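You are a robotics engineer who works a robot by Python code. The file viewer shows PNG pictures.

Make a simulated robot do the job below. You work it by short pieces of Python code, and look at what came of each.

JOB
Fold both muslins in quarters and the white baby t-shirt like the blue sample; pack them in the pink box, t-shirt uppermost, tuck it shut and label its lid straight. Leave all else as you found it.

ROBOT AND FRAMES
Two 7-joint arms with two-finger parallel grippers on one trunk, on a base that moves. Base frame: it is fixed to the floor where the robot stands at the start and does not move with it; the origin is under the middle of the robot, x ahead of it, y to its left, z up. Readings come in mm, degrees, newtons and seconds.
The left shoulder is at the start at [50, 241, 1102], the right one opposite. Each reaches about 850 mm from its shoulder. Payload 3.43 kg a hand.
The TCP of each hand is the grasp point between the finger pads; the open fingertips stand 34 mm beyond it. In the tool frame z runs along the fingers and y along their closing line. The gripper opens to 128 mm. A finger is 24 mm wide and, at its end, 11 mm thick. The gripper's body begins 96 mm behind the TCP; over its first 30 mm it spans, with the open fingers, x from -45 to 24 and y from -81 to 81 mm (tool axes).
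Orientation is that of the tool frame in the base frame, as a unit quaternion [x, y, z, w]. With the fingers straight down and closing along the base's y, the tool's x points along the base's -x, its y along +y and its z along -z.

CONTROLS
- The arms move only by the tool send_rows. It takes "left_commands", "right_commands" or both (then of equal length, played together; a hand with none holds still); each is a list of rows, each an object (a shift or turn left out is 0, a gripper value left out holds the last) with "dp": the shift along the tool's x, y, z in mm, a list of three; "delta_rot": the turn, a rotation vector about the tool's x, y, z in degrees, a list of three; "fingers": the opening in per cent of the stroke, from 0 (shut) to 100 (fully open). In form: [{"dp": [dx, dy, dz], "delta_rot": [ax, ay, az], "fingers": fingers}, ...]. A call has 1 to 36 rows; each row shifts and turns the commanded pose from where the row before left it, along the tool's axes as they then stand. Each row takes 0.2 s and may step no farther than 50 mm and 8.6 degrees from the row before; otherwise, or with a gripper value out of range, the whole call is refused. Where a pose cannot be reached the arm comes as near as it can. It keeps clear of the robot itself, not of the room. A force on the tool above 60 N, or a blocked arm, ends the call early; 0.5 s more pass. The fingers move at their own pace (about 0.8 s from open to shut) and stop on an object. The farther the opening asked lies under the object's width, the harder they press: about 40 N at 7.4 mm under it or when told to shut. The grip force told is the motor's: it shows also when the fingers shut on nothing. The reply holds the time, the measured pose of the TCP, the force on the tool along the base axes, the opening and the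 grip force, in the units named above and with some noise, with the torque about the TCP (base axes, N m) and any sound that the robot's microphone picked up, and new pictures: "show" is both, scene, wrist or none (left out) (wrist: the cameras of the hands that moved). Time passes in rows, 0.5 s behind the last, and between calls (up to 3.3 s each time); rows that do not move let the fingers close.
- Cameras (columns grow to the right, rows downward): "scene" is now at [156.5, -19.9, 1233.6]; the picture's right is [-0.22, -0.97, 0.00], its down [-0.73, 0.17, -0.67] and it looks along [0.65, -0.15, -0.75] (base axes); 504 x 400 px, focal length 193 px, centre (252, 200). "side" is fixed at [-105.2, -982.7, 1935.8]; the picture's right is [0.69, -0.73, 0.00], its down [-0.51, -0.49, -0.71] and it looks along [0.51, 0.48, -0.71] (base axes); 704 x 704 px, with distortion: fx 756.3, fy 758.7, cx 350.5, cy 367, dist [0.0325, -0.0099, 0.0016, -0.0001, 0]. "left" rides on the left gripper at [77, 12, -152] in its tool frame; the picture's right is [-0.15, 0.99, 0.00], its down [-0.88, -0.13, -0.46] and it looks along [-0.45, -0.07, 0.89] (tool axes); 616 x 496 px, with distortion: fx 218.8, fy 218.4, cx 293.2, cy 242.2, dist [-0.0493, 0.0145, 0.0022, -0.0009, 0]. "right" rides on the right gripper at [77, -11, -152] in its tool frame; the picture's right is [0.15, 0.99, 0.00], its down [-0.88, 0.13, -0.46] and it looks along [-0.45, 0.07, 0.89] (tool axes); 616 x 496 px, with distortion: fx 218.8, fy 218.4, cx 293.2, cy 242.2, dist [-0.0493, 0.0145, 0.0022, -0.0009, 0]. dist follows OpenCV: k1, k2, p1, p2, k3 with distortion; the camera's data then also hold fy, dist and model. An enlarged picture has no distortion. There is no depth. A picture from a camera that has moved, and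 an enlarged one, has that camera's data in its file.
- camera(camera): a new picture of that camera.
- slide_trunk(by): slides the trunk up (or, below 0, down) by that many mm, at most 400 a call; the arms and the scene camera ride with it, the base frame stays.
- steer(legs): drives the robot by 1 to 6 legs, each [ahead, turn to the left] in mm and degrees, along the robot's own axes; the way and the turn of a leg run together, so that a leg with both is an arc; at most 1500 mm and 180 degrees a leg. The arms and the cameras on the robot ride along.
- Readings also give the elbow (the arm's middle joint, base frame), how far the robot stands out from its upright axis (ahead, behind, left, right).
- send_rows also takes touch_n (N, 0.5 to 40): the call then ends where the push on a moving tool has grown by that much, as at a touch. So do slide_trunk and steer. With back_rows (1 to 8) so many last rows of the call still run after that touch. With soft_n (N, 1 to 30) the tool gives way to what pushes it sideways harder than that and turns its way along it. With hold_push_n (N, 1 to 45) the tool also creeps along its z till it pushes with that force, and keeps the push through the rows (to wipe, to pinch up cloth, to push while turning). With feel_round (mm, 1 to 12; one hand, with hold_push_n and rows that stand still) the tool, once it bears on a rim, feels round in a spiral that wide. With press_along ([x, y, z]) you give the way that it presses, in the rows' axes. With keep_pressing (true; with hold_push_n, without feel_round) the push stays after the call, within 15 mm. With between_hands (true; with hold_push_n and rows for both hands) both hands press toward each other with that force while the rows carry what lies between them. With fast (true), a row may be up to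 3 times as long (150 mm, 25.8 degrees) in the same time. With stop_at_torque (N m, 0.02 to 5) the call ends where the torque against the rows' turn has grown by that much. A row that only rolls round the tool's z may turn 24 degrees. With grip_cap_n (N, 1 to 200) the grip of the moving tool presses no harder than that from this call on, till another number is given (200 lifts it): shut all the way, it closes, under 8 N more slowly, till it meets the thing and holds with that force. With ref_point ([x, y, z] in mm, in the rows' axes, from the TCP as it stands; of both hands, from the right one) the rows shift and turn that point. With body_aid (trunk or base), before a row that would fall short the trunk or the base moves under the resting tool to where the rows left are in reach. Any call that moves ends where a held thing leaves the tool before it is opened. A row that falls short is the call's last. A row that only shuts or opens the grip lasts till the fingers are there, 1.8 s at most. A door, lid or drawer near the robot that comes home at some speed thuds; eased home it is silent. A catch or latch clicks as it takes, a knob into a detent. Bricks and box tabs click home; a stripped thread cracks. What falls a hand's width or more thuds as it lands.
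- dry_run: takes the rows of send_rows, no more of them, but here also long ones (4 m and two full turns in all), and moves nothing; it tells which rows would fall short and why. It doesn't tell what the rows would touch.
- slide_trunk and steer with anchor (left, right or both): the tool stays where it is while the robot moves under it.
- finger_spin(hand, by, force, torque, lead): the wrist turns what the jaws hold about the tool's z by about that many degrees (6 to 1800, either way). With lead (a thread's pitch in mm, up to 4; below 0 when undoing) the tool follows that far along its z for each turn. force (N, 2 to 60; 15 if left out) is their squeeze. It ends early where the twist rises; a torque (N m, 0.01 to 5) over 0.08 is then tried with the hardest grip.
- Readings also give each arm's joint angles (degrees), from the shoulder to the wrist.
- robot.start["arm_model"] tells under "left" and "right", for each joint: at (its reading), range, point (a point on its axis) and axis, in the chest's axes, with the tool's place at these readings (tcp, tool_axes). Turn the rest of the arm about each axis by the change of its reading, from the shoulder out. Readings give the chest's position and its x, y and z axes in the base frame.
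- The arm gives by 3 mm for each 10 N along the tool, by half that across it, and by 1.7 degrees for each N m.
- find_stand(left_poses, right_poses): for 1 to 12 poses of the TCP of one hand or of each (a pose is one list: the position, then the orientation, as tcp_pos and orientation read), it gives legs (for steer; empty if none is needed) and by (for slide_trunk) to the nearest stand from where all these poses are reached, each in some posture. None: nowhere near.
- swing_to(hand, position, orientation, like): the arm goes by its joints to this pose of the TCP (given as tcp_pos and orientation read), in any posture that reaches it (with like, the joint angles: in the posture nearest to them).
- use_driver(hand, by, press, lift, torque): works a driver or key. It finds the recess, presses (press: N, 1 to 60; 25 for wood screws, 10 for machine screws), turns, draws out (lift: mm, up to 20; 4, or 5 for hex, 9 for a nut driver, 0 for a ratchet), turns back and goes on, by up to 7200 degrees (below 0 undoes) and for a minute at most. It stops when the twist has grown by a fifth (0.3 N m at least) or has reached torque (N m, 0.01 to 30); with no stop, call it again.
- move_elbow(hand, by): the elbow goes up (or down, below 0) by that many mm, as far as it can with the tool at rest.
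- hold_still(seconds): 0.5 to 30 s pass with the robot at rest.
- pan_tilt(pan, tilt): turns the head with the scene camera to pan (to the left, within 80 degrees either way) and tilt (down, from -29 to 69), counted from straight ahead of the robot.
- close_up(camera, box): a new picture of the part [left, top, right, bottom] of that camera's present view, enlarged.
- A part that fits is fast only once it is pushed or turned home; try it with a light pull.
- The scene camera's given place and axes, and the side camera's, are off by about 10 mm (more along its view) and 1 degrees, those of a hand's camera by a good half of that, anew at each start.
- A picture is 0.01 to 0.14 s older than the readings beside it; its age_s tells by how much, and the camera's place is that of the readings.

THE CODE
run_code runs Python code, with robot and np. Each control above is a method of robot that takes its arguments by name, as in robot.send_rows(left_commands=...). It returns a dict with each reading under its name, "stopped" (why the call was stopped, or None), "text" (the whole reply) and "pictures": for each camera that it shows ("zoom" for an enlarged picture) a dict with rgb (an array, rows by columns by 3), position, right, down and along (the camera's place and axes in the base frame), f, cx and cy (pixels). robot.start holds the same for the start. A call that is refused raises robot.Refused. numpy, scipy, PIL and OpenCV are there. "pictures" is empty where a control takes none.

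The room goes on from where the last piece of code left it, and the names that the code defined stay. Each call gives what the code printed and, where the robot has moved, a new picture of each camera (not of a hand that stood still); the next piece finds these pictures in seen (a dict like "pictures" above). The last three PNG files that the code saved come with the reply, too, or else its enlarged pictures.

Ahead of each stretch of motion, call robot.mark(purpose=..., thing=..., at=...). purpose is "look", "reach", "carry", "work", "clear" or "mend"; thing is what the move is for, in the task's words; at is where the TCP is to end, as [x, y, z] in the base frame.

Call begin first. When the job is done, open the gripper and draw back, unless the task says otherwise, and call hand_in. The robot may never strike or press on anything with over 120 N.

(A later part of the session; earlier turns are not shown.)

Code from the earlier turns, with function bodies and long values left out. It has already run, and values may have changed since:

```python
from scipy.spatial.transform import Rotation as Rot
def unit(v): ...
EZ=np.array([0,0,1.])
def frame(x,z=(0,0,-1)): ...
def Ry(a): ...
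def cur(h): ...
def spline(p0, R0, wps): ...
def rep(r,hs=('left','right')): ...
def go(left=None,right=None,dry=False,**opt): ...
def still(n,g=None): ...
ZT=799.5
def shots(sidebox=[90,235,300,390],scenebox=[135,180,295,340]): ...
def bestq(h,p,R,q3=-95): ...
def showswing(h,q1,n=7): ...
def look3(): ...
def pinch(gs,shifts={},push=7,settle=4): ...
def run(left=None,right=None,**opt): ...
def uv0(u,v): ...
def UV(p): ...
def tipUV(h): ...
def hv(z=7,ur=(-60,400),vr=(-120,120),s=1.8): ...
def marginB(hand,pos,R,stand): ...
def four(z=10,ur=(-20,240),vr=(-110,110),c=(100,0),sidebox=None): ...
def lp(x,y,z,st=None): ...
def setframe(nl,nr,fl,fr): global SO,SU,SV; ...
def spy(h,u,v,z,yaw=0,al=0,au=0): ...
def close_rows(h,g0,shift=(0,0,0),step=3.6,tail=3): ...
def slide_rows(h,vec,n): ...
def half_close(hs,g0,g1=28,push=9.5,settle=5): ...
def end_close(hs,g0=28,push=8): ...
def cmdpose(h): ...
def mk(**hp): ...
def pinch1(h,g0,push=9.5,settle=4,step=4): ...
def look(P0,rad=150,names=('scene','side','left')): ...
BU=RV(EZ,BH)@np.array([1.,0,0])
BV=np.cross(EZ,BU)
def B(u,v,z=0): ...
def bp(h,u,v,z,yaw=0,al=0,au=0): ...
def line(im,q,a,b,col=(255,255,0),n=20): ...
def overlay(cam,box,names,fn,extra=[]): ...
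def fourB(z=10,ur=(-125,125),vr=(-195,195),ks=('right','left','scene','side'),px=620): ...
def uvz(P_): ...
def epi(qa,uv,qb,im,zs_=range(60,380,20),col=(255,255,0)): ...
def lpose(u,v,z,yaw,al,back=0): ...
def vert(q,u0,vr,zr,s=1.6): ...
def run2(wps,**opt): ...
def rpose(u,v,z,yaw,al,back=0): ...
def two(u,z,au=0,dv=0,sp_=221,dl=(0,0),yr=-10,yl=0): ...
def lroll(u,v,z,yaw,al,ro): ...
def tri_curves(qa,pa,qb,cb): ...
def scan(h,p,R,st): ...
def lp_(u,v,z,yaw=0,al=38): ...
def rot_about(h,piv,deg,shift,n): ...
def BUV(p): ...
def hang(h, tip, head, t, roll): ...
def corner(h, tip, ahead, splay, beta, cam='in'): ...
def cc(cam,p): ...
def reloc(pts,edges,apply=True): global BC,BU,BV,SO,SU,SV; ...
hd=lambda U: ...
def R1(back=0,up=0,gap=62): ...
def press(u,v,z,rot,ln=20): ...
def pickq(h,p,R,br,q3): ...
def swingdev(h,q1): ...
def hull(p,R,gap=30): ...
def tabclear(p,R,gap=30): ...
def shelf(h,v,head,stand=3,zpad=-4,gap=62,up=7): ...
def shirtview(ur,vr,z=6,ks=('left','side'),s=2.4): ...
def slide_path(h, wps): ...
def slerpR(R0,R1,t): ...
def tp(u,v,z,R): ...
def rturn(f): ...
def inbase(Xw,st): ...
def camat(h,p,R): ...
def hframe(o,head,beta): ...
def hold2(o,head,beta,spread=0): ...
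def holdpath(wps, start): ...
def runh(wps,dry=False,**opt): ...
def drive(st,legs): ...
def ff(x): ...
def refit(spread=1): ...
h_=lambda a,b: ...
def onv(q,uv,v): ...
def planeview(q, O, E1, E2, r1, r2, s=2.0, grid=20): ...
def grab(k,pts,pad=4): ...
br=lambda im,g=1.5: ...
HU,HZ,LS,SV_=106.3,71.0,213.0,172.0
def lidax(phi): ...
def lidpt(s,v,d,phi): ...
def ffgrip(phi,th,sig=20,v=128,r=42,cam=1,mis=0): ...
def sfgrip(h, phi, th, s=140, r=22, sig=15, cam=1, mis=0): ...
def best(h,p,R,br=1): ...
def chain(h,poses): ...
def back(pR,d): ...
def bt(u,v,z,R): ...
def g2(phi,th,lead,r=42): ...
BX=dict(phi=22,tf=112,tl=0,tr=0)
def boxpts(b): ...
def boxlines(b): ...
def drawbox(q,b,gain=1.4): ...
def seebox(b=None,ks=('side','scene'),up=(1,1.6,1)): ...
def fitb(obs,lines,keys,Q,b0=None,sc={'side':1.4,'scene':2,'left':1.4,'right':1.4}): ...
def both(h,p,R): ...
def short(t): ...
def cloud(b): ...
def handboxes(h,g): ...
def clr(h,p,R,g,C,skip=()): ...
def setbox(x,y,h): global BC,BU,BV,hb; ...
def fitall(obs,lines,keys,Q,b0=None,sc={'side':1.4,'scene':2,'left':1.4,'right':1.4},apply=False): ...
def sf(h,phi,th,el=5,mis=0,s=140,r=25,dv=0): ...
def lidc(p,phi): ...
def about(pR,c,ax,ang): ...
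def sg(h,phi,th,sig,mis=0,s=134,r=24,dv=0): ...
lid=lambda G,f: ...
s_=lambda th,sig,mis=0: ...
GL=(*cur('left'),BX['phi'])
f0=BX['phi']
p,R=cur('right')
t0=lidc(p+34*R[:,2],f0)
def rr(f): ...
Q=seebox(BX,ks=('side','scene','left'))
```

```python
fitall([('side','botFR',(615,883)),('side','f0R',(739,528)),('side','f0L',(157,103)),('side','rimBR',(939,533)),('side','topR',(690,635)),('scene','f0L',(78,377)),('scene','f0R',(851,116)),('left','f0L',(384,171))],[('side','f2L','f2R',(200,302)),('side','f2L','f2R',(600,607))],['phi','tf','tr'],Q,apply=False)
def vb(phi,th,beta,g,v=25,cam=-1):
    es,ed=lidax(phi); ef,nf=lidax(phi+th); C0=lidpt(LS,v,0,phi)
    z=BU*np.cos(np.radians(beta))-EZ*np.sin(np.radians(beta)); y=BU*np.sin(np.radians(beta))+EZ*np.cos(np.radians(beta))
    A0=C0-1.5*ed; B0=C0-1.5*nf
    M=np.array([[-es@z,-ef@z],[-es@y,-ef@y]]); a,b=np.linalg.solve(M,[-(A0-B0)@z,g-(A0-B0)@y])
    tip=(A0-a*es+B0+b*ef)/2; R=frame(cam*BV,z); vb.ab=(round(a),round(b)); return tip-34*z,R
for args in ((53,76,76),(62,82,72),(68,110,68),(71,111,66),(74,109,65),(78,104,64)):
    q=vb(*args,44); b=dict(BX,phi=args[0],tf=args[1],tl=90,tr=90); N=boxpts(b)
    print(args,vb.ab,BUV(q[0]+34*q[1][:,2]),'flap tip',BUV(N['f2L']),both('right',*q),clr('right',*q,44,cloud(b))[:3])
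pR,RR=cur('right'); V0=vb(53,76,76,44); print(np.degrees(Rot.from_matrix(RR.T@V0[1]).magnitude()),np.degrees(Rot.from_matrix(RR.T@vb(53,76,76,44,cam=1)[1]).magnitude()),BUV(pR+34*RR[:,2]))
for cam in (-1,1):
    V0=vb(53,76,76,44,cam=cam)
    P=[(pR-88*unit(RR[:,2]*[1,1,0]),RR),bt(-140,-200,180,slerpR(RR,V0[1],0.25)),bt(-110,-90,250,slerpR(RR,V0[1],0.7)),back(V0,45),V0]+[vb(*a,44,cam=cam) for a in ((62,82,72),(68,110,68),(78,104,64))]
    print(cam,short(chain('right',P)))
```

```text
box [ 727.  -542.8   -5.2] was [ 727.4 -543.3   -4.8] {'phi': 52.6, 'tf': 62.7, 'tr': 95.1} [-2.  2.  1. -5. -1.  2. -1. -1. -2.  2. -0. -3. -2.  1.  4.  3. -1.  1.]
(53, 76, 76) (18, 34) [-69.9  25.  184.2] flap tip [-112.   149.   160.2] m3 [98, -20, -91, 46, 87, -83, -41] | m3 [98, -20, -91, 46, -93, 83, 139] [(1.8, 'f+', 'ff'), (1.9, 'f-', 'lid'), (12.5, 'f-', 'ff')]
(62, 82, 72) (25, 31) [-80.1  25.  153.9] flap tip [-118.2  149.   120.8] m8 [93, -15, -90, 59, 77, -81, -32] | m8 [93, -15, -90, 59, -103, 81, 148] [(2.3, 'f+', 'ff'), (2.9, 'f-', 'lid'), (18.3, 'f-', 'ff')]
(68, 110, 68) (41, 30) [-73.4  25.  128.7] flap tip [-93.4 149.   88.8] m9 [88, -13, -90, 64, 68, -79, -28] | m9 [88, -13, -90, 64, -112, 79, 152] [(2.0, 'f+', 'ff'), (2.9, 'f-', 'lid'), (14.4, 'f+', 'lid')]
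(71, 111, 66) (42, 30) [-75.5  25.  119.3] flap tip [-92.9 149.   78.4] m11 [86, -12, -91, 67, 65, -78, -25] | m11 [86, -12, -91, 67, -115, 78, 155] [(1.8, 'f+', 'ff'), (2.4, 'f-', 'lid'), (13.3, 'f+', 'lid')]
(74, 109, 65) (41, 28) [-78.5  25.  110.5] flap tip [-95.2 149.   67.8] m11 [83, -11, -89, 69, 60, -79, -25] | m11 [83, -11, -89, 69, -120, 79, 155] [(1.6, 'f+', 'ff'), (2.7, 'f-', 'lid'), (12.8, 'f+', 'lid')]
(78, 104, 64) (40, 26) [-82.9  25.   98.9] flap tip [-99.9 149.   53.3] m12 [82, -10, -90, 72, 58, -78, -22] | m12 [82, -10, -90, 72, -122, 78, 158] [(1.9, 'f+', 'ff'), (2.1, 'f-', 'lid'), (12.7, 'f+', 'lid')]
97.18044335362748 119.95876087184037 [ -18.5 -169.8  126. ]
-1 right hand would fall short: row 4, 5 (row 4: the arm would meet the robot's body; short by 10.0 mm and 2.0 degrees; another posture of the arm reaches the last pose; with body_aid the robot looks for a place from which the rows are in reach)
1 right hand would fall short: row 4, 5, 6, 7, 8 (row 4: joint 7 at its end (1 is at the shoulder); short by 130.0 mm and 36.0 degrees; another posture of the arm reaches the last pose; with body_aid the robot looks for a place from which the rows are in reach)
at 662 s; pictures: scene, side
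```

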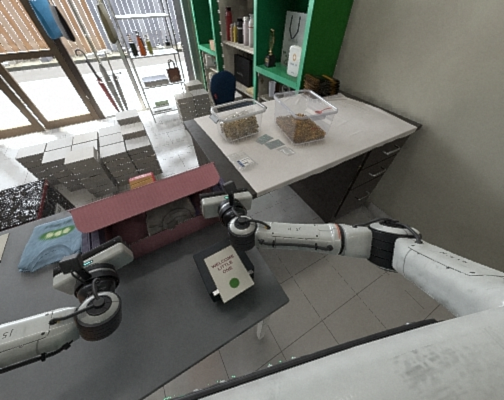

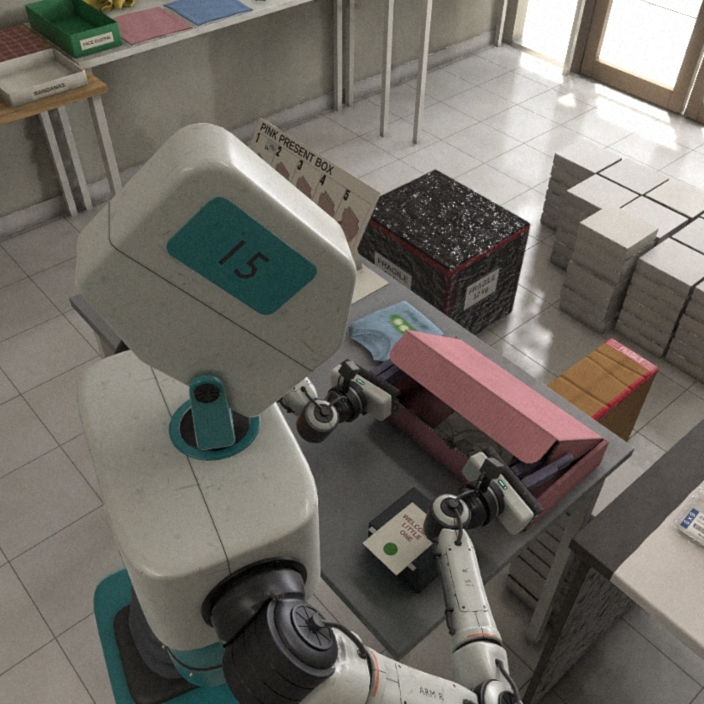

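```python
def vl(phi,th,beta,g=44,v=-5,ln=15):
    p,R=vb(phi,th,beta,g,v); z=R[:,2]; tip=p+34*z-12*np.sin(np.radians(ln))*z
    z2=z*np.cos(np.radians(ln))+BV*np.sin(np.radians(ln)); x2=-BV*np.cos(np.radians(ln))+z*np.sin(np.radians(ln))
    return tip-34*z2,frame(x2,z2)
for v,ln in ((-20,0),(0,10),(0,15),(10,20)):
    V0=vl(53,76,76,v=v,ln=ln)
    P=[(pR-88*unit(RR[:,2]*[1,1,0]),RR),bt(-140,-200,180,slerpR(RR,V0[1],0.25)),bt(-110,-100,245,slerpR(RR,V0[1],0.7)),back(V0,40),V0]+[vl(*a,v=v,ln=ln) for a in ((62,82,72),(68,110,68),(78,104,64))]
    print(v,ln,best('right',*V0),short(chain('right',P)))
def stop(u,v,z,pitch=72,ln=0):
    zz=BU*np.cos(np.radians(pitch))-EZ*np.sin(np.radians(pitch)); x=BU*np.sin(np.radians(pitch))+EZ*np.cos(np.radians(pitch))
    R=frame(x,zz*np.cos(np.radians(ln))-BV*np.sin(np.radians(ln))); return bt(u,v,z,R)
pL,RL=cur('left'); print(BUV(pL+34*RL[:,2]))
for v,pitch,ln in ((60,72,0),(45,68,0),(45,70,10),(30,68,15)):
    S=stop(108.5+12/np.sin(np.radians(pitch))+27/np.tan(np.radians(pitch)),v,45,pitch,ln)
    P=[(pL-85*unit(RL[:,2]*[1,1,0]),RL),bt(-90,235,160,slerpR(RL,S[1],0.2)),bt(20,200,205,slerpR(RL,S[1],0.6)),back(S,70),S]
    print(v,pitch,ln,BUV(S[0]+34*S[1][:,2]),best('left',*S),clr('left',*S,60,cloud(dict(BX,phi=60)))[:4],short(chain('left',P)))
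```

```text
-20 0 m11 [98, -11, -91, 55, 87, -83, -40] every row is in reach
0 10 m16 [96, -7, -88, 59, 91, -77, -42] every row is in reach
0 15 m19 [95, -3, -89, 62, 94, -73, -44] every row is in reach
10 20 m21 [95, -1, -89, 63, 98, -69, -46] every row is in reach
[-21.3 168.3 121.6]
60 72 0 [129.9  60.   45. ] m31 [86, 16, -105, 36, 89, -63, -140] [(0.6, 'f+', 'wall'), (0.6, 'f-', 'wall'), (2.4, 'f+', 'lid'), (2.4, 'f-', 'lid')] left hand would fall short: row 2 (row 2: joint 4 at its end (1 is at the shoulder); short by 10.0 mm and 2.0 degrees; another posture of the arm reaches the last pose; with body_aid the robot looks for a place from which the rows are in reach)
45 68 0 [132.4  45.   45. ] m39 [86, 17, -105, 42, 83, -60, -133] [(0.7, 'f+', 'wall'), (0.7, 'f-', 'wall'), (2.4, 'f+', 'lid'), (2.4, 'f-', 'lid')] left hand would fall short: row 2 (row 2: joint 4 at its end (1 is at the shoulder); short by 7.0 mm and 1.0 degrees; another posture of the arm reaches the last pose; with body_aid the robot looks for a place from which the rows are in reach)
45 70 10 [131.1  45.   45. ] m30 [84, 24, -101, 45, 91, -55, -142] [(0.7, 'f+', 'wall'), (0.7, 'f-', 'wall'), (2.4, 'f+', 'lid'), (2.4, 'f-', 'lid')] left hand would fall short: row 2 (row 2: joint 4 at its end (1 is at the shoulder); short by 10.0 mm and 2.0 degrees; another posture of the arm reaches the last pose; with body_aid the robot looks for a place from which the rows are in reach)
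30 68 15 [132.4  30.   45. ] m29 [82, 26, -96, 48, 89, -52, -143] [(0.7, 'f+', 'wall'), (0.7, 'f-', 'wall'), (0.9, 'f-b', 'wall'), (1.4, 'f-b', 'lid')] left hand would fall short: row 2 (row 2: joint 4 at its end (1 is at the shoulder); short by 9.0 mm and 1.0 degrees; another posture of the arm reaches the last pose; with body_aid the robot looks for a place from which the rows are in reach)
at 662 s; pictures: scene, side
```

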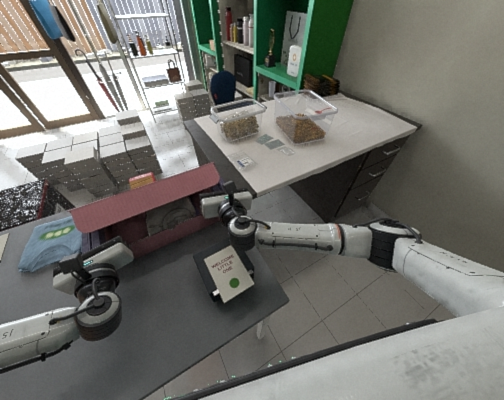

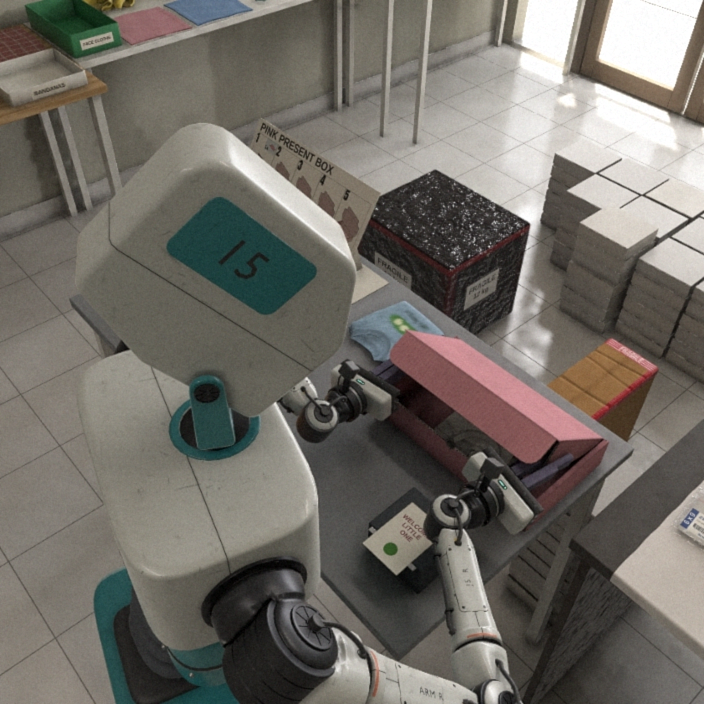

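```python
VL=lambda phi,th,beta,g=44: vl(phi,th,beta,g,v=0,ln=12)
V0=VL(52.7,72,77); hz=unit(RR[:,2]*[1,1,0])
WR=[(1,pR,RR,24),(3,pR-84*hz-6*BV,RR,24),(3,*bt(-145,-205,170,slerpR(RR,V0[1],0.2)),44),(5,*bt(-135,-115,242,slerpR(RR,V0[1],0.62)),44),(5,*back(V0,38),44),(2,*back(V0,14),44)]
C=cloud(dict(BX,phi=52.7,tf=64,tr=90))
for k,(p,R,g) in enumerate(spline(*cur('right'),WR)): print(k,BUV(p+34*R[:,2]),clr('right',p,R,g,C)[:2],round(hull(p,R)[:,2].min()-ZT))
go(right=WR,dry=True);
```

```text
0 [ -18.5 -169.8  126. ] [(3.6, 'f+', 'sr'), (3.6, 'f+b', 'sr')] 86
1 [ -35.9 -168.5  126. ] [(4.8, 'f+', 'sr'), (7.7, 'f+b', 'sr')] 86
2 [ -71.9 -166.4  126. ] [(7.7, 'f+', 'sr'), (15.0, 'f-', 'sr')] 86
3 [-101.9 -166.2  126. ] [(26.1, 'f+', 'sr'), (26.4, 'f-', 'sr')] 86
4 [-121.4 -177.4  132.9] [(17.6, 'f-', 'ff'), (38.4, 'f-b', 'ff')] 99
5 [-137.6 -195.4  151.5] [(14.8, 'f-', 'ff'), (52.4, 'f-b', 'ff')] 125
6 [-145. -205.  170.] [(24.3, 'f-', 'ff'), (62.1, 'f-b', 'ff')] 150
7 [-145.6 -199.2  186.7] [(27.3, 'f-', 'ff'), (66.3, 'f-', 'lid')] 167
8 [-144.6 -183.3  206.4] [(40.9, 'f-', 'ff'), (57.2, 'f+', 'ff')] 186
9 [-142.2 -161.3  224.9] [(56.2, 'f+', 'ff'), (56.8, 'f-', 'ff')] 205
10 [-138.9 -137.2  238.1] [(63.4, 'f+', 'ff'), (67.6, 'f-', 'ff')] 220
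11 [-135. -115.  242.] [(66.4, 'f+', 'ff'), (69.6, 'f-', 'ff')] 226
12 [-126.8  -92.3  239.7] [(62.3, 'f+', 'ff'), (63.8, 'f-', 'ff')] 225
13 [-113.4  -66.3  236.8] [(54.5, 'f-', 'ff'), (55.4, 'f-', 'lid')] 225
14 [-98.5 -41.  233.3] [(43.3, 'f-', 'ff'), (44.1, 'f-', 'lid')] 224
15 [-86.1 -20.2 229.4] [(34.7, 'f-', 'ff'), (35.4, 'f-', 'lid')] 220
16 [-79.8  -7.9 225.3] [(28.2, 'f-', 'ff'), (28.7, 'f-', 'lid')] 217
17 [-76.2  -4.4 216.2] [(20.8, 'f-', 'ff'), (20.9, 'f-', 'lid')] 208
18 [-74.6  -2.9 202.4] [(10.2, 'f+', 'ff'), (10.4, 'f-', 'lid')] 194
{'right_commands': (np.float64(36.0), np.float64(8.8), 19)}
every row is in reach
at 662 s; pictures: scene, side
```

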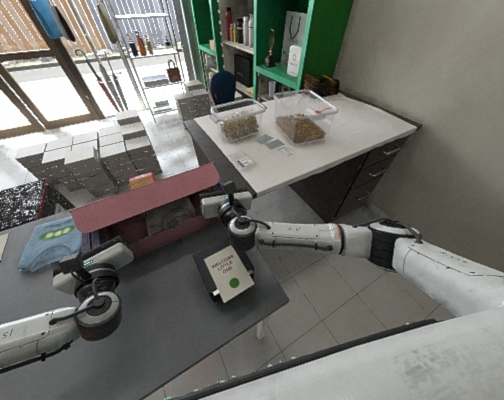

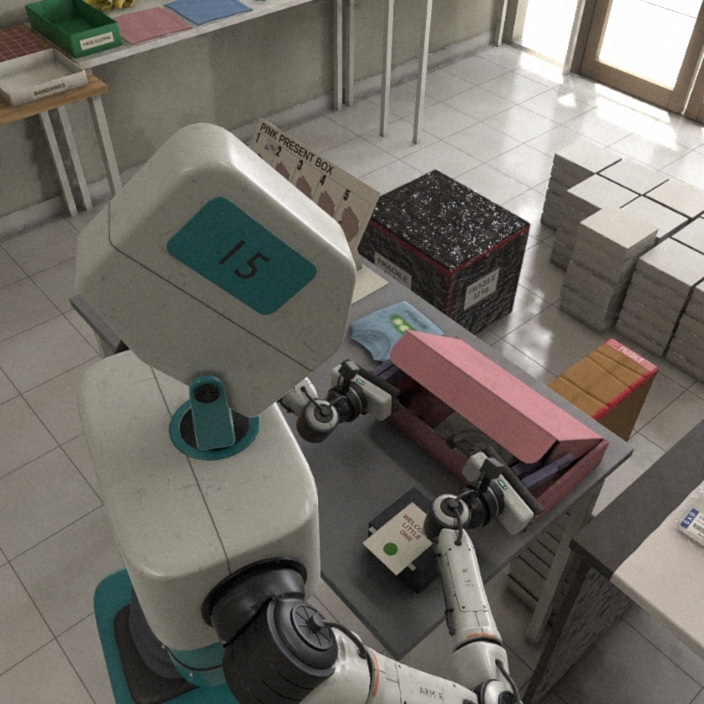

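```python
WR=[(2,pR,RR,24),(3,pR-84*hz-6*BV,RR,24),(3,*bt(-145,-207,170,slerpR(RR,V0[1],0.2)),24),(6,*bt(-132,-112,242,slerpR(RR,V0[1],0.64)),44),(5,*back(V0,36),44),(3,*back(V0,2),44)]
robot.mark(purpose='reach',thing='front edge of the pink box lid',at=V0[0].tolist())
r=run(right=WR); rep(r,['left'])
BX.update(phi=52.7,tf=70,tr=90)
Q=seebox(BX,ks=('side','scene','right'))
```

```text
t 666.8 stopped: None
  right tcp [ 647.4 -544.4 1023.7] tip [ 655.4 -538.   991.3] F [-0.2 -0.6  1.2] gap 43.7 grip 0.0 q [ 78. -11. -56.  60.  59. -96. -48.] elb [ 364. -750. 1139.]
  | right joints allow a turn about the tool's z of: [120.0, -120.0]
  | stops so far: 1
t 666.8 stopped: None
  left tcp [ 685.6 -373.4  922.6] tip [ 719.5 -374.6  920.1] F [ 0.6 -1.   0.6] gap 2.5 grip 12.4 q [  55.   54. -104.  119.  -35.  -94.  -61.] elb [ 476.  -98. 1074.]
  | right joints allow a turn about the tool's z of: [120.0, -120.0]
  | stops so far: 1
at 667 s; pictures: scene, right, side, k0.png, k1.png, k2.png
```

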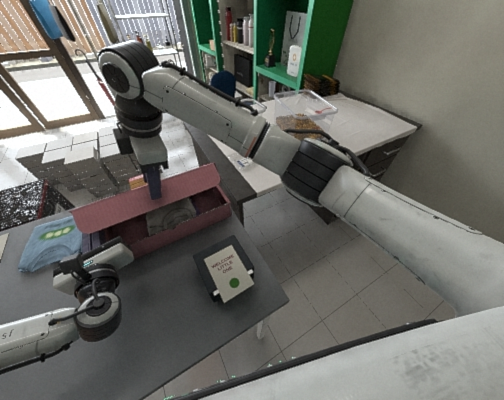

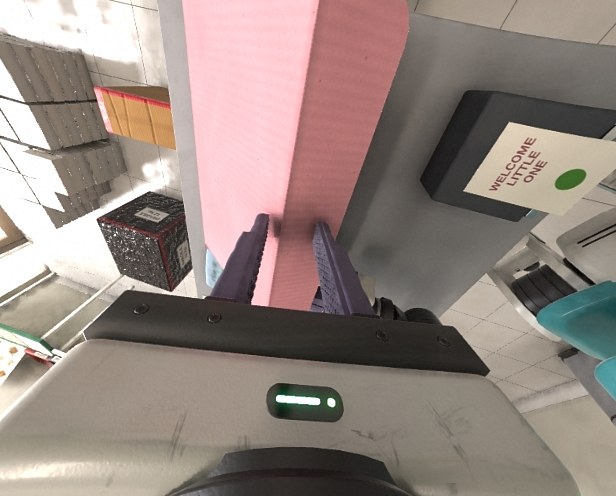

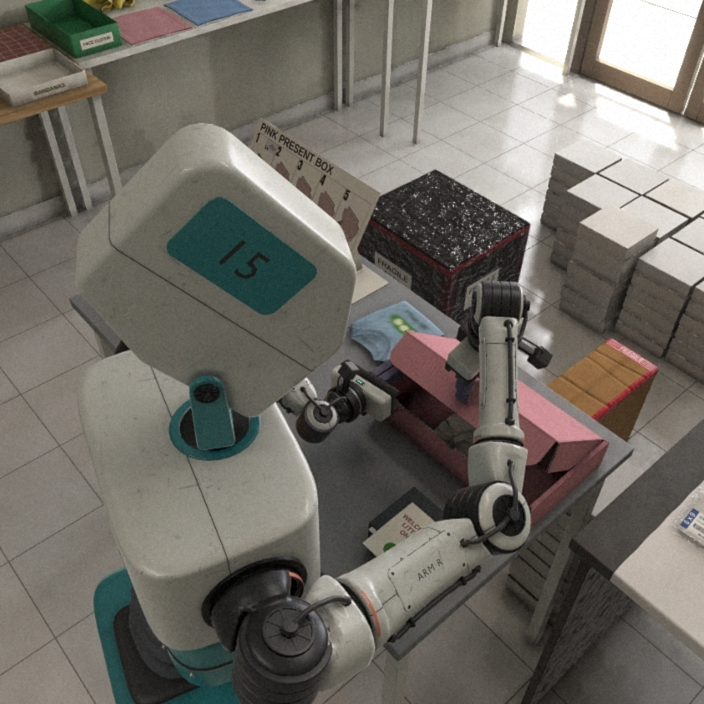

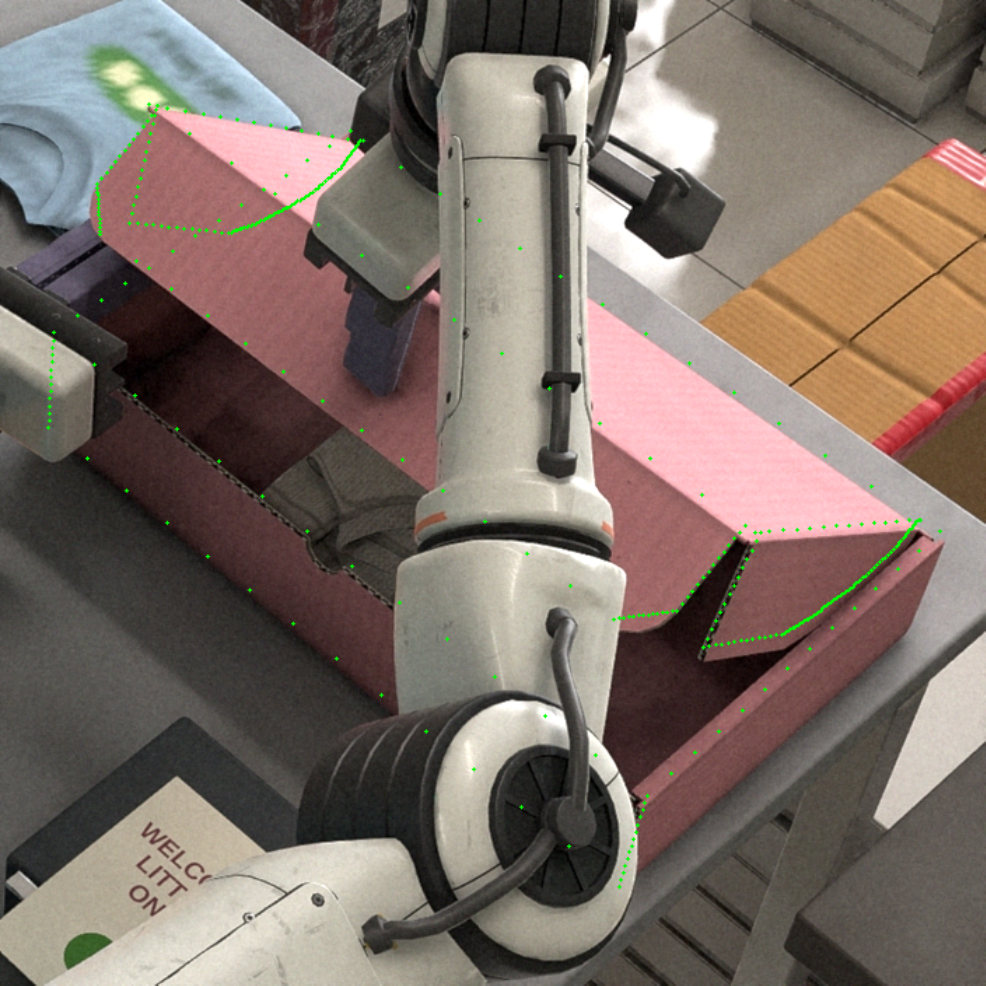

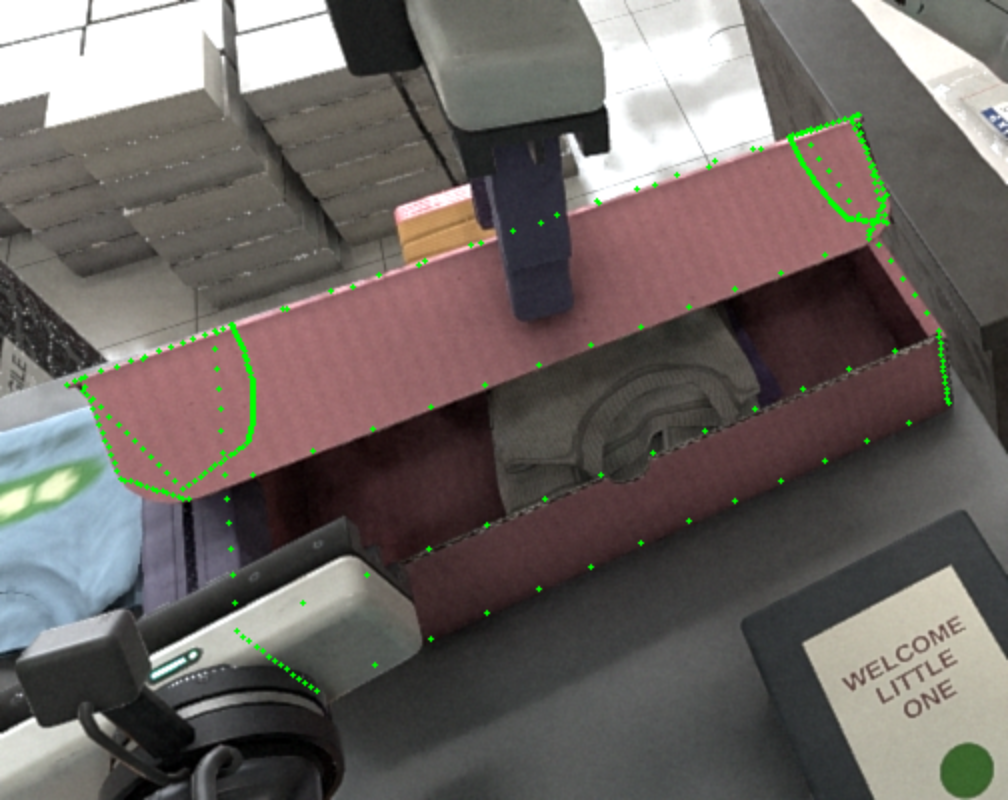

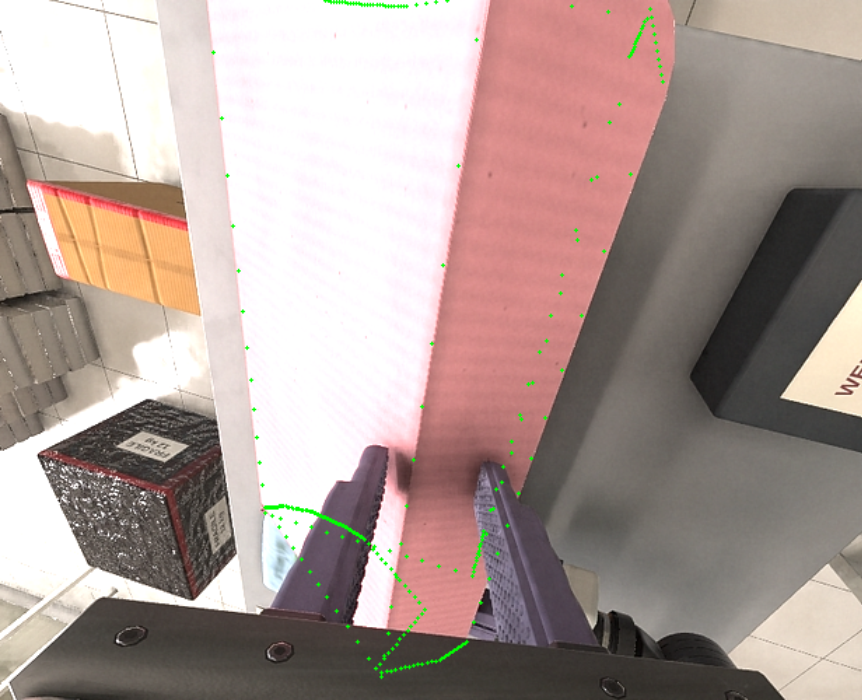

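```python
pL,RL=cur('left'); hz=unit(RL[:,2]*[1,1,0]); pt=69
uS=108.5+12/np.sin(np.radians(pt))+27/np.tan(np.radians(pt))+1.5
S=stop(uS,45,45,pt,0); S1=(S[0]+9*BU,S[1])
WL=[(2,pL,RL,24),(3,pL-78*hz+8*BV,RL,24),(3,*bt(-85,228,150,slerpR(RL,S[1],0.25)),24),(4,*bt(20,205,178,slerpR(RL,S[1],0.62)),60),(4,*bt(115,80,125,slerpR(RL,S[1],0.95)),60),(3,*back(S1,12),60),(2,*S,60)]
V1=VL(62,78,74); pR,RR=cur('right')
WR=[(8,pR,RR,None),(6,*V1,None),(7,*V1,None)]
PR=spline(pR,RR,WR)
for k,(p,R,g) in enumerate(spline(pL,RL,WL)):
    f=53.5+8.5*np.clip((k-7)/6,0,1); C=cloud(dict(BX,phi=f,tf=74,tl=90)); C['rh']=hull(*PR[k][:2],44)
    print(k,BUV(p+34*R[:,2]),clr('left',p,R,g,C)[:2],round(hull(p,R)[:,2].min()-ZT),[c for c in clr('left',p,R,g,C) if c[2]=='rh'][0])
go(left=WL,right=WR,dry=True);
```

```text
0 [-21.9 167.5 120.6] [(5.3, 'f-', 'sl'), (5.5, 'f-b', 'sl')] 79 (86.2, 'body', 'rh')
1 [-21.9 167.5 120.6] [(5.3, 'f-', 'sl'), (5.5, 'f-b', 'sl')] 79 (86.2, 'body', 'rh')
2 [-42.  167.2 120.6] [(6.2, 'f-', 'sl'), (12.7, 'f-b', 'sl')] 79 (97.1, 'body', 'rh')
3 [-79.4 167.9 120.6] [(9.4, 'f-', 'sl'), (15.0, 'f+', 'sl')] 79 (124.2, 'body', 'rh')
4 [-99.8 171.6 120.6] [(22.9, 'f+', 'sl'), (24.2, 'f+', 'ff')] 79 (140.0, 'f+b', 'rh')
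5 [-98.5 188.6 124.9] [(17.6, 'f+', 'sl'), (21.8, 'f+', 'ff')] 97 (147.3, 'body', 'rh')
6 [-93.4 214.3 138. ] [(23.4, 'f+', 'sl'), (28.2, 'f+', 'ff')] 123 (158.9, 'body', 'rh')
7 [-85. 228. 150.] [(33.2, 'f+', 'sl'), (36.4, 'f+b', 'ff')] 137 (153.4, 'body', 'rh')
8 [-67.6 226.8 159.4] [(12.1, 'f+', 'sl'), (13.9, 'f+b', 'ff')] 147 (136.6, 'body', 'rh')
9 [-39.6 222.2 169.3] [(6.9, 'f+b', 'ff'), (7.2, 'f+', 'sl')] 158 (123.7, 'body', 'rh')
10 [ -8.  214.7 176.6] [(18.3, 'f+', 'lid'), (18.3, 'f+', 'sl')] 166 (117.1, 'body', 'rh')
11 [ 20. 205. 178.] [(37.2, 'f+', 'lid'), (37.2, 'f+', 'sl')] 169 (105.6, 'body', 'rh')
12 [ 46.7 182.6 171.6] [(47.9, 'f+', 'lid'), (51.9, 'f+', 'sl')] 163 (84.0, 'body', 'rh')
13 [ 74.9 145.5 158.7] [(47.6, 'body', 'rh'), (51.6, 'f-', 'lid')] 152 (47.6, 'body', 'rh')
14 [ 99.4 106.9 142.3] [(33.4, 'body', 'rh'), (39.3, 'wr', 'rh')] 136 (33.4, 'body', 'rh')
15 [115.  80. 125.] [(21.0, 'wr', 'rh'), (42.1, 'f-', 'lid')] 120 (21.0, 'wr', 'rh')
16 [126.2  63.5 102.1] [(18.8, 'wr', 'rh'), (27.4, 'f-', 'lid')] 97 (18.8, 'wr', 'rh')
17 [134.8  50.4  74.5] [(14.0, 'f-', 'wall'), (14.1, 'f+', 'wall')] 70 (21.5, 'wr', 'rh')
18 [137.9  45.   56.2] [(10.5, 'f+', 'wall'), (10.5, 'f-', 'wall')] 52 (24.8, 'wr', 'rh')
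19 [137.1  45.   48.4] [(7.0, 'f+', 'wall'), (7.0, 'f-', 'wall')] 44 (22.7, 'wr', 'rh')
20 [133.2  45.   45. ] [(2.1, 'f+', 'wall'), (2.1, 'f-', 'wall')] 41 (17.8, 'wr', 'rh')
{'left_commands': (np.float64(49.4), np.float64(6.0), 21), 'right_commands': (np.float64(8.8), np.float64(0.5), 21)}
every row is in reach
at 667 s; pictures: scene, side
```

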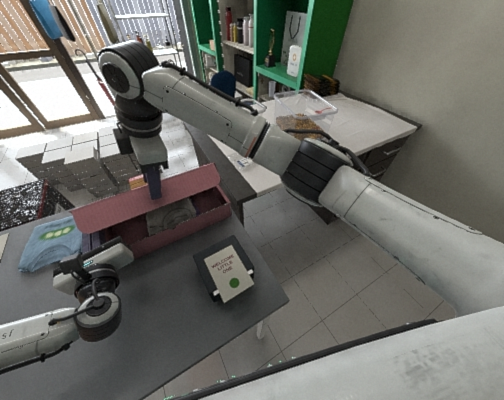

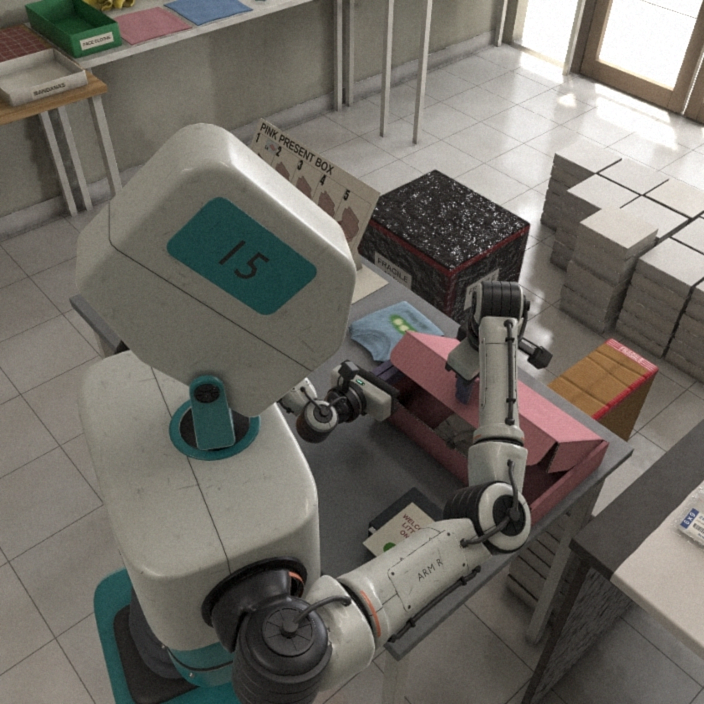

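```python
uS=108.5+12/np.sin(np.radians(pt))+32/np.tan(np.radians(pt))+1.5
S=stop(uS,35,40,pt,20); S1=(S[0]+10*BU,S[1])
WL=[(2,pL,RL,24),(3,pL-78*hz+8*BV,RL,24),(3,*bt(-85,232,152,slerpR(RL,S[1],0.25)),24),(4,*bt(20,212,178,slerpR(RL,S[1],0.62)),24),(4,*bt(118,90,120,slerpR(RL,S[1],0.95)),60),(3,*back(S1,12),60),(2,*S,60)]
PR=spline(pR,RR,WR)
for k,(p,R,g) in enumerate(spline(pL,RL,WL)):
    f=53.5+8.5*np.clip((k-7)/6,0,1); C=cloud(dict(BX,phi=f,tf=74,tl=90)); C['rh']=hull(*PR[k][:2],44)
    if k>6: print(k,BUV(p+34*R[:,2]),clr('left',p,R,g,C)[:3],round(hull(p,R,g)[:,2].min()-ZT),[c for c in clr('left',p,R,g,C) if c[2]=='rh'][0])
go(left=WL,right=WR,dry=True); print(best('left',*S))
```

```text
7 [-85. 232. 152.] [(37.8, 'f+', 'sl'), (42.9, 'f+', 'ff'), (44.9, 'f+b', 'ff')] 138 (166.0, 'body', 'rh')
8 [-67.5 230.4 161. ] [(33.3, 'f+', 'sl'), (37.2, 'f+b', 'ff'), (38.0, 'f+', 'lid')] 147 (157.7, 'body', 'rh')
9 [-39.6 226.4 170.1] [(29.5, 'f+', 'sl'), (30.1, 'f+', 'lid'), (31.5, 'f+b', 'lid')] 156 (154.7, 'body', 'rh')
10 [ -8.2 220.2 176.7] [(30.4, 'f+', 'lid'), (30.4, 'f+', 'sl'), (32.4, 'f+b', 'lid')] 163 (150.3, 'body', 'rh')
11 [ 20. 212. 178.] [(42.2, 'f+', 'lid'), (42.2, 'f+', 'sl'), (52.4, 'f+b', 'lid')] 165 (146.3, 'body', 'rh')
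12 [ 47.4 192.  171.1] [(51.7, 'f+', 'lid'), (52.6, 'f+', 'sl'), (64.2, 'f-', 'sl')] 154 (130.7, 'body', 'rh')
13 [ 76.6 157.5 156.9] [(48.0, 'f-', 'sl'), (48.1, 'f-', 'lid'), (56.5, 'f+', 'lid')] 140 (106.4, 'body', 'rh')
14 [102.1 119.8 138.7] [(39.6, 'f-', 'lid'), (41.6, 'f-', 'sl'), (52.5, 'f-', 'wall')] 121 (82.0, 'body', 'rh')
15 [118.  90. 120.] [(30.4, 'f-', 'lid'), (32.6, 'f-', 'wall'), (45.7, 'f+', 'lid')] 103 (72.0, 'body', 'rh')
16 [129.3  68.   96.3] [(17.2, 'f-', 'wall'), (18.7, 'f-', 'lid'), (30.3, 'f+', 'lid')] 79 (78.3, 'body', 'rh')
17 [137.9  49.   68.5] [(14.4, 'f-', 'wall'), (14.8, 'f+', 'wall'), (16.1, 'f-', 'lid')] 51 (82.3, 'wr', 'rh')
18 [141.1  39.1  50.5] [(10.5, 'f-b', 'wall'), (11.5, 'f+', 'wall'), (11.5, 'f-', 'wall')] 33 (81.0, 'wr', 'rh')
19 [140.   36.4  43.2] [(6.8, 'f-b', 'wall'), (7.8, 'f+', 'wall'), (8.0, 'f-', 'wall')] 26 (79.6, 'wr', 'rh')
20 [135.1  35.   40. ] [(1.1, 'f-b', 'wall'), (2.1, 'f+', 'wall'), (2.8, 'f-b', 'lid')] 23 (77.2, 'wr', 'rh')
{'left_commands': (np.float64(49.3), np.float64(6.3), 21), 'right_commands': (np.float64(8.8), np.float64(0.5), 21)}
left hand would fall short: row 8 (row 8: joint 4 at its end (1 is at the shoulder); short by 3.0 mm and 1.0 degrees; another posture of the arm reaches the last pose; with body_aid the robot looks for a place from which the rows are in reach)
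m20 [77, 28, -86, 45, 90, -52, -152]
at 667 s; pictures: scene, side
```

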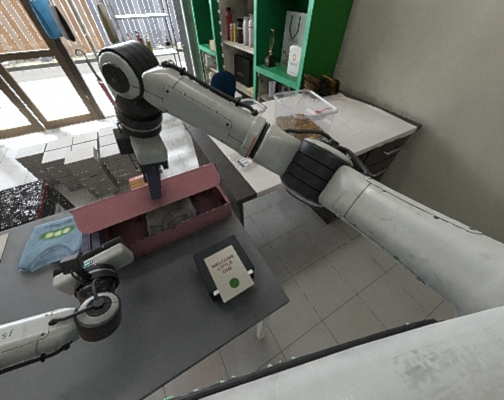

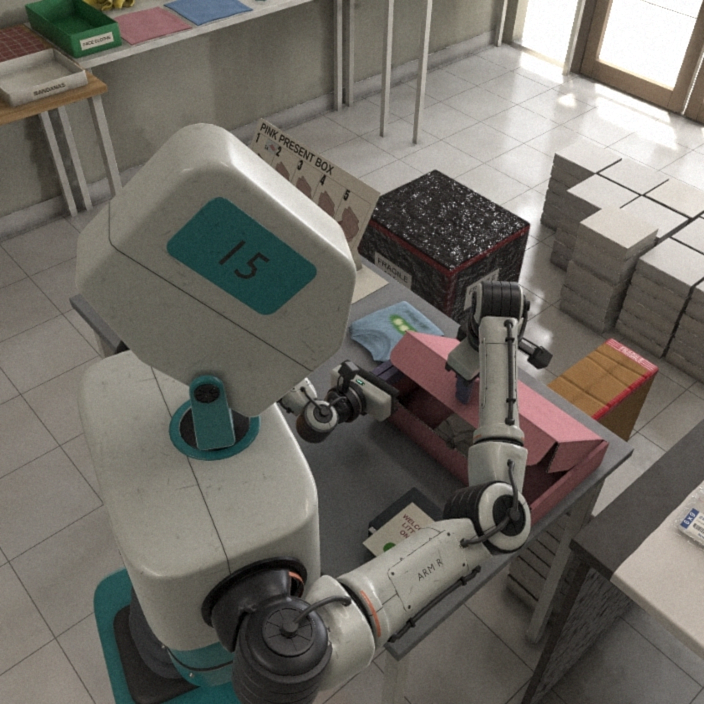

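```python
uS=108.5+12/np.sin(np.radians(pt))+28/np.tan(np.radians(pt))+1.5
S=stop(uS,35,44,pt,20); S1=(S[0]+10*BU,S[1])
WL=[(2,pL,RL,24),(3,pL-76*hz+8*BV,RL,24),(3,*bt(-74,234,146,slerpR(RL,S[1],0.25)),24),(4,*bt(24,212,176,slerpR(RL,S[1],0.62)),24),(4,*bt(118,92,122,slerpR(RL,S[1],0.95)),60),(3,*back(S1,12),60),(2,*S,60)]
robot.mark(purpose='reach',thing='back of the pink box, to steady it',at=S[0].tolist())
r=run(left=WL,right=WR)
BX.update(phi=62,tf=78,tl=90)
Q=seebox(BX,ks=('side','scene','left'))
```

```text
t 671.8 stopped: None
  left tcp [ 854.1 -505.5  873.7] tip [ 864.6 -518.   843.9] F [ 1.7 -2.   1.1] gap 59.6 grip 0.1 q [  75.   29.  -81.   47.   85.  -54. -150.] elb [ 542. -242. 1123.]
  right tcp [ 635.7 -541.9  988.4] tip [ 645.4 -535.7  956.4] F [-2.8 -0.5  1.9] gap 44.2 grip 1.5 q [ 72.  -7. -59.  70.  56. -93. -44.] elb [ 353. -767. 1105.]
  | left joints allow a turn about the tool's z of: [20.0, -320.0]
  | right joints allow a turn about the tool's z of: [120.0, -130.0]
  | stops so far: 1
at 672 s; pictures: scene, right, left, side, k0.png, k1.png, k2.png
```

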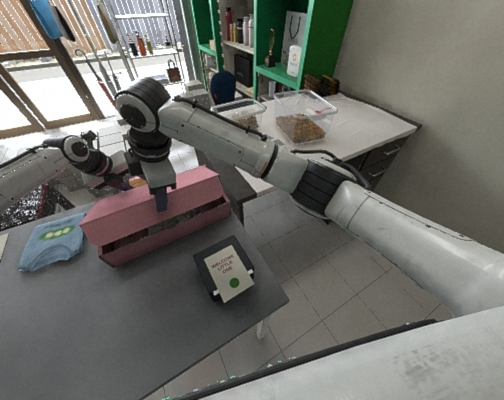

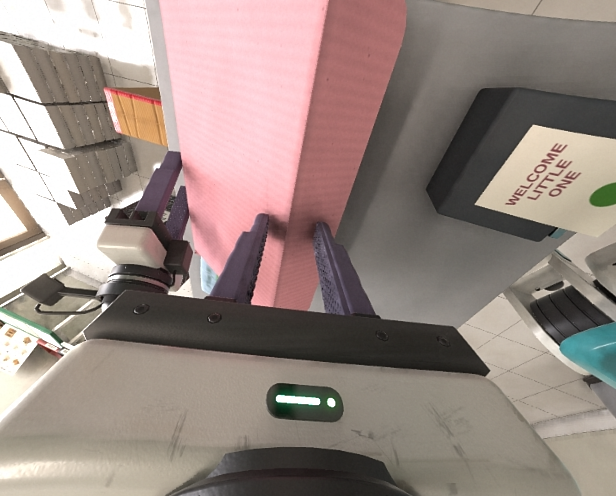

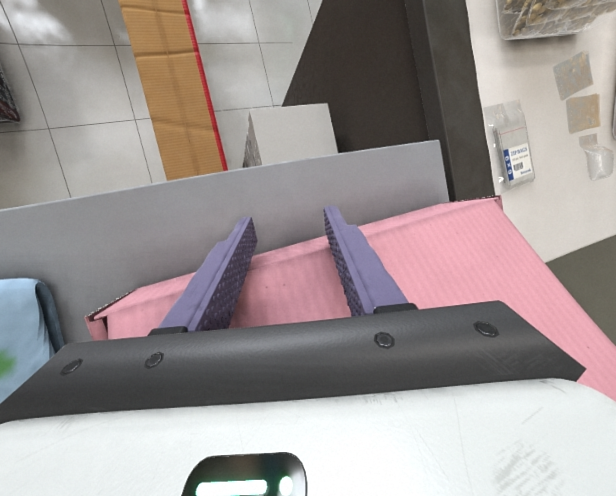

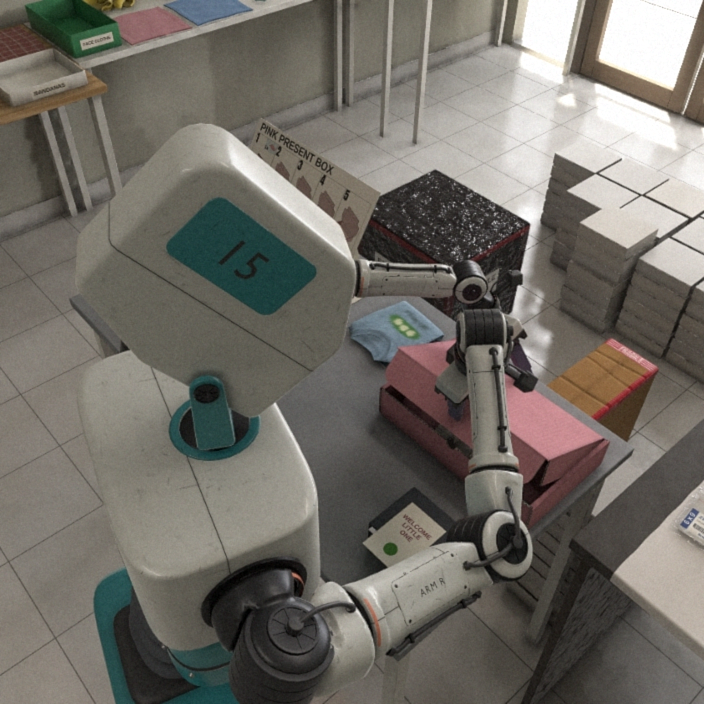

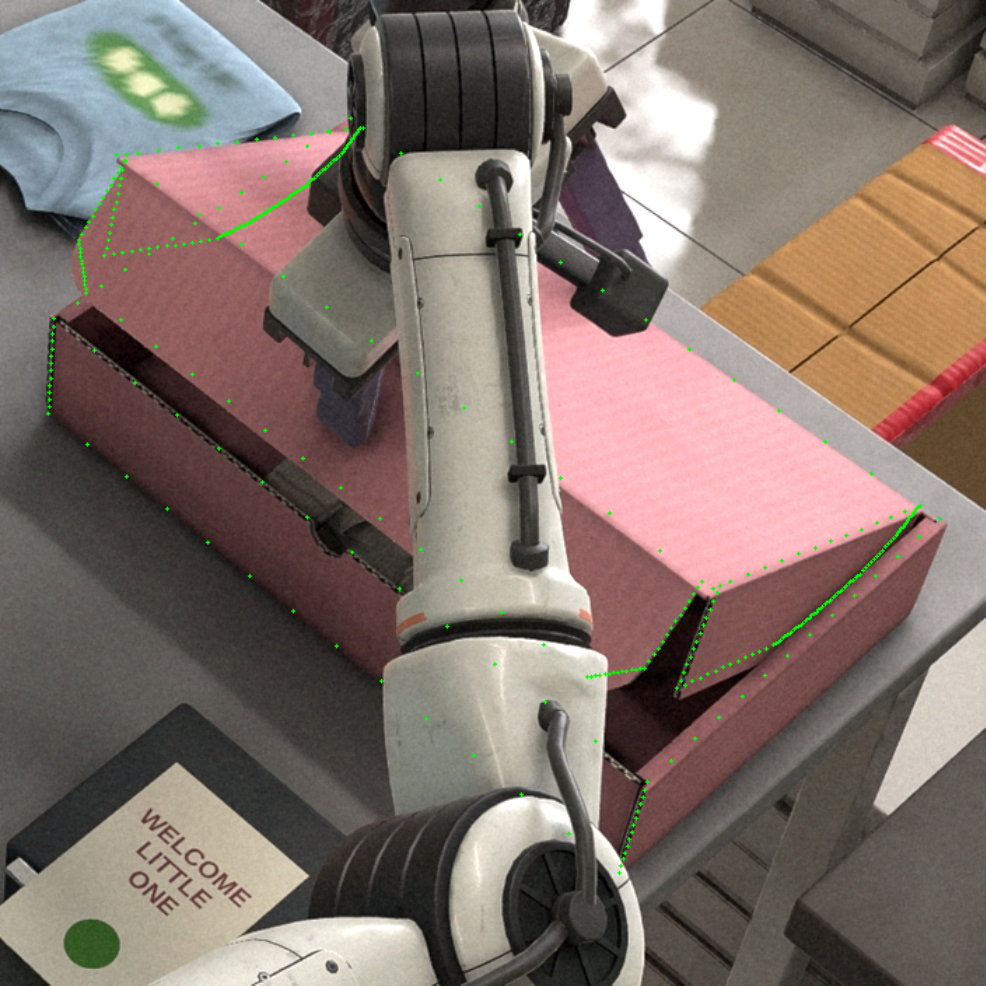

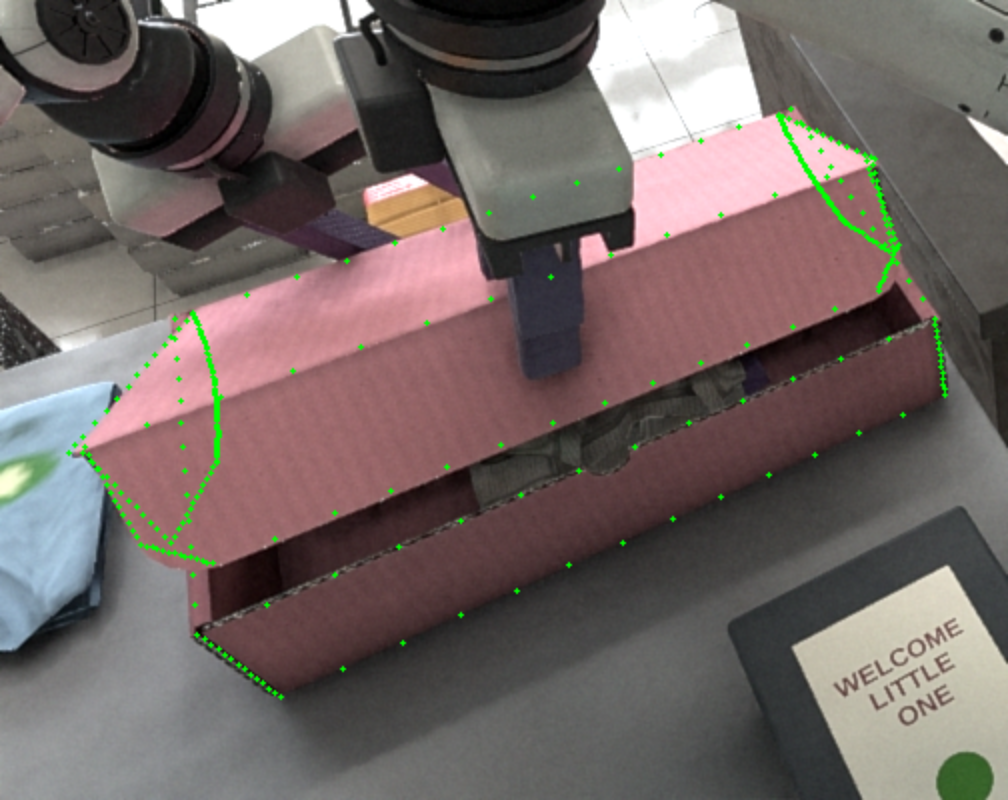

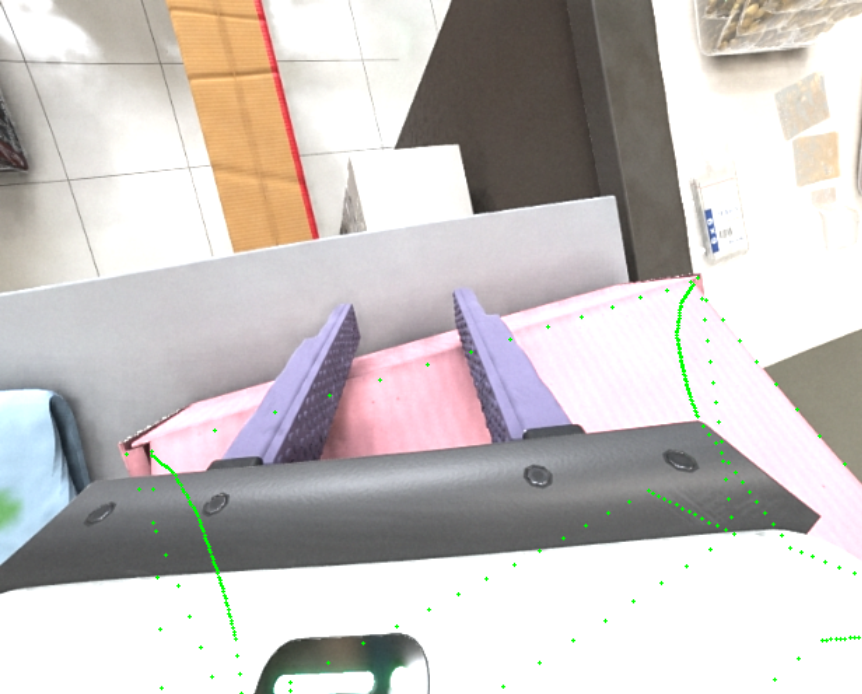

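```python
W=[(3,*VL(65.5,95,70),None),(4,*VL(70,111,66),None)]
robot.mark(purpose='work',thing='front flap of the pink box lid',at=W[-1][1].tolist())
r=run(right=W); rep(r,['left'])
BX.update(phi=70,tf=111)
Q=seebox(BX,ks=('side','scene','right'))
```

```text
t 673.7 stopped: None
  right tcp [ 636.1 -543.   955.1] tip [ 650.  -537.   924.6] F [-5.3 -1.7  3.5] gap 44.4 grip 1.5 q [ 66.  -3. -63.  79.  48. -86. -41.] elb [ 338. -785. 1073.]
  | right joints allow a turn about the tool's z of: [110.0, -140.0]
  | stops so far: 1
t 673.7 stopped: None
  left tcp [ 854.1 -504.6  874. ] tip [ 864.5 -517.1  844.1] F [ 2.7 -1.   2.1] gap 59.6 grip 0.0 q [  75.   29.  -81.   47.   85.  -55. -150.] elb [ 542. -242. 1123.]
  | right joints allow a turn about the tool's z of: [110.0, -140.0]
  | stops so far: 1
at 674 s; pictures: scene, right, side, k0.png, k1.png, k2.png
```

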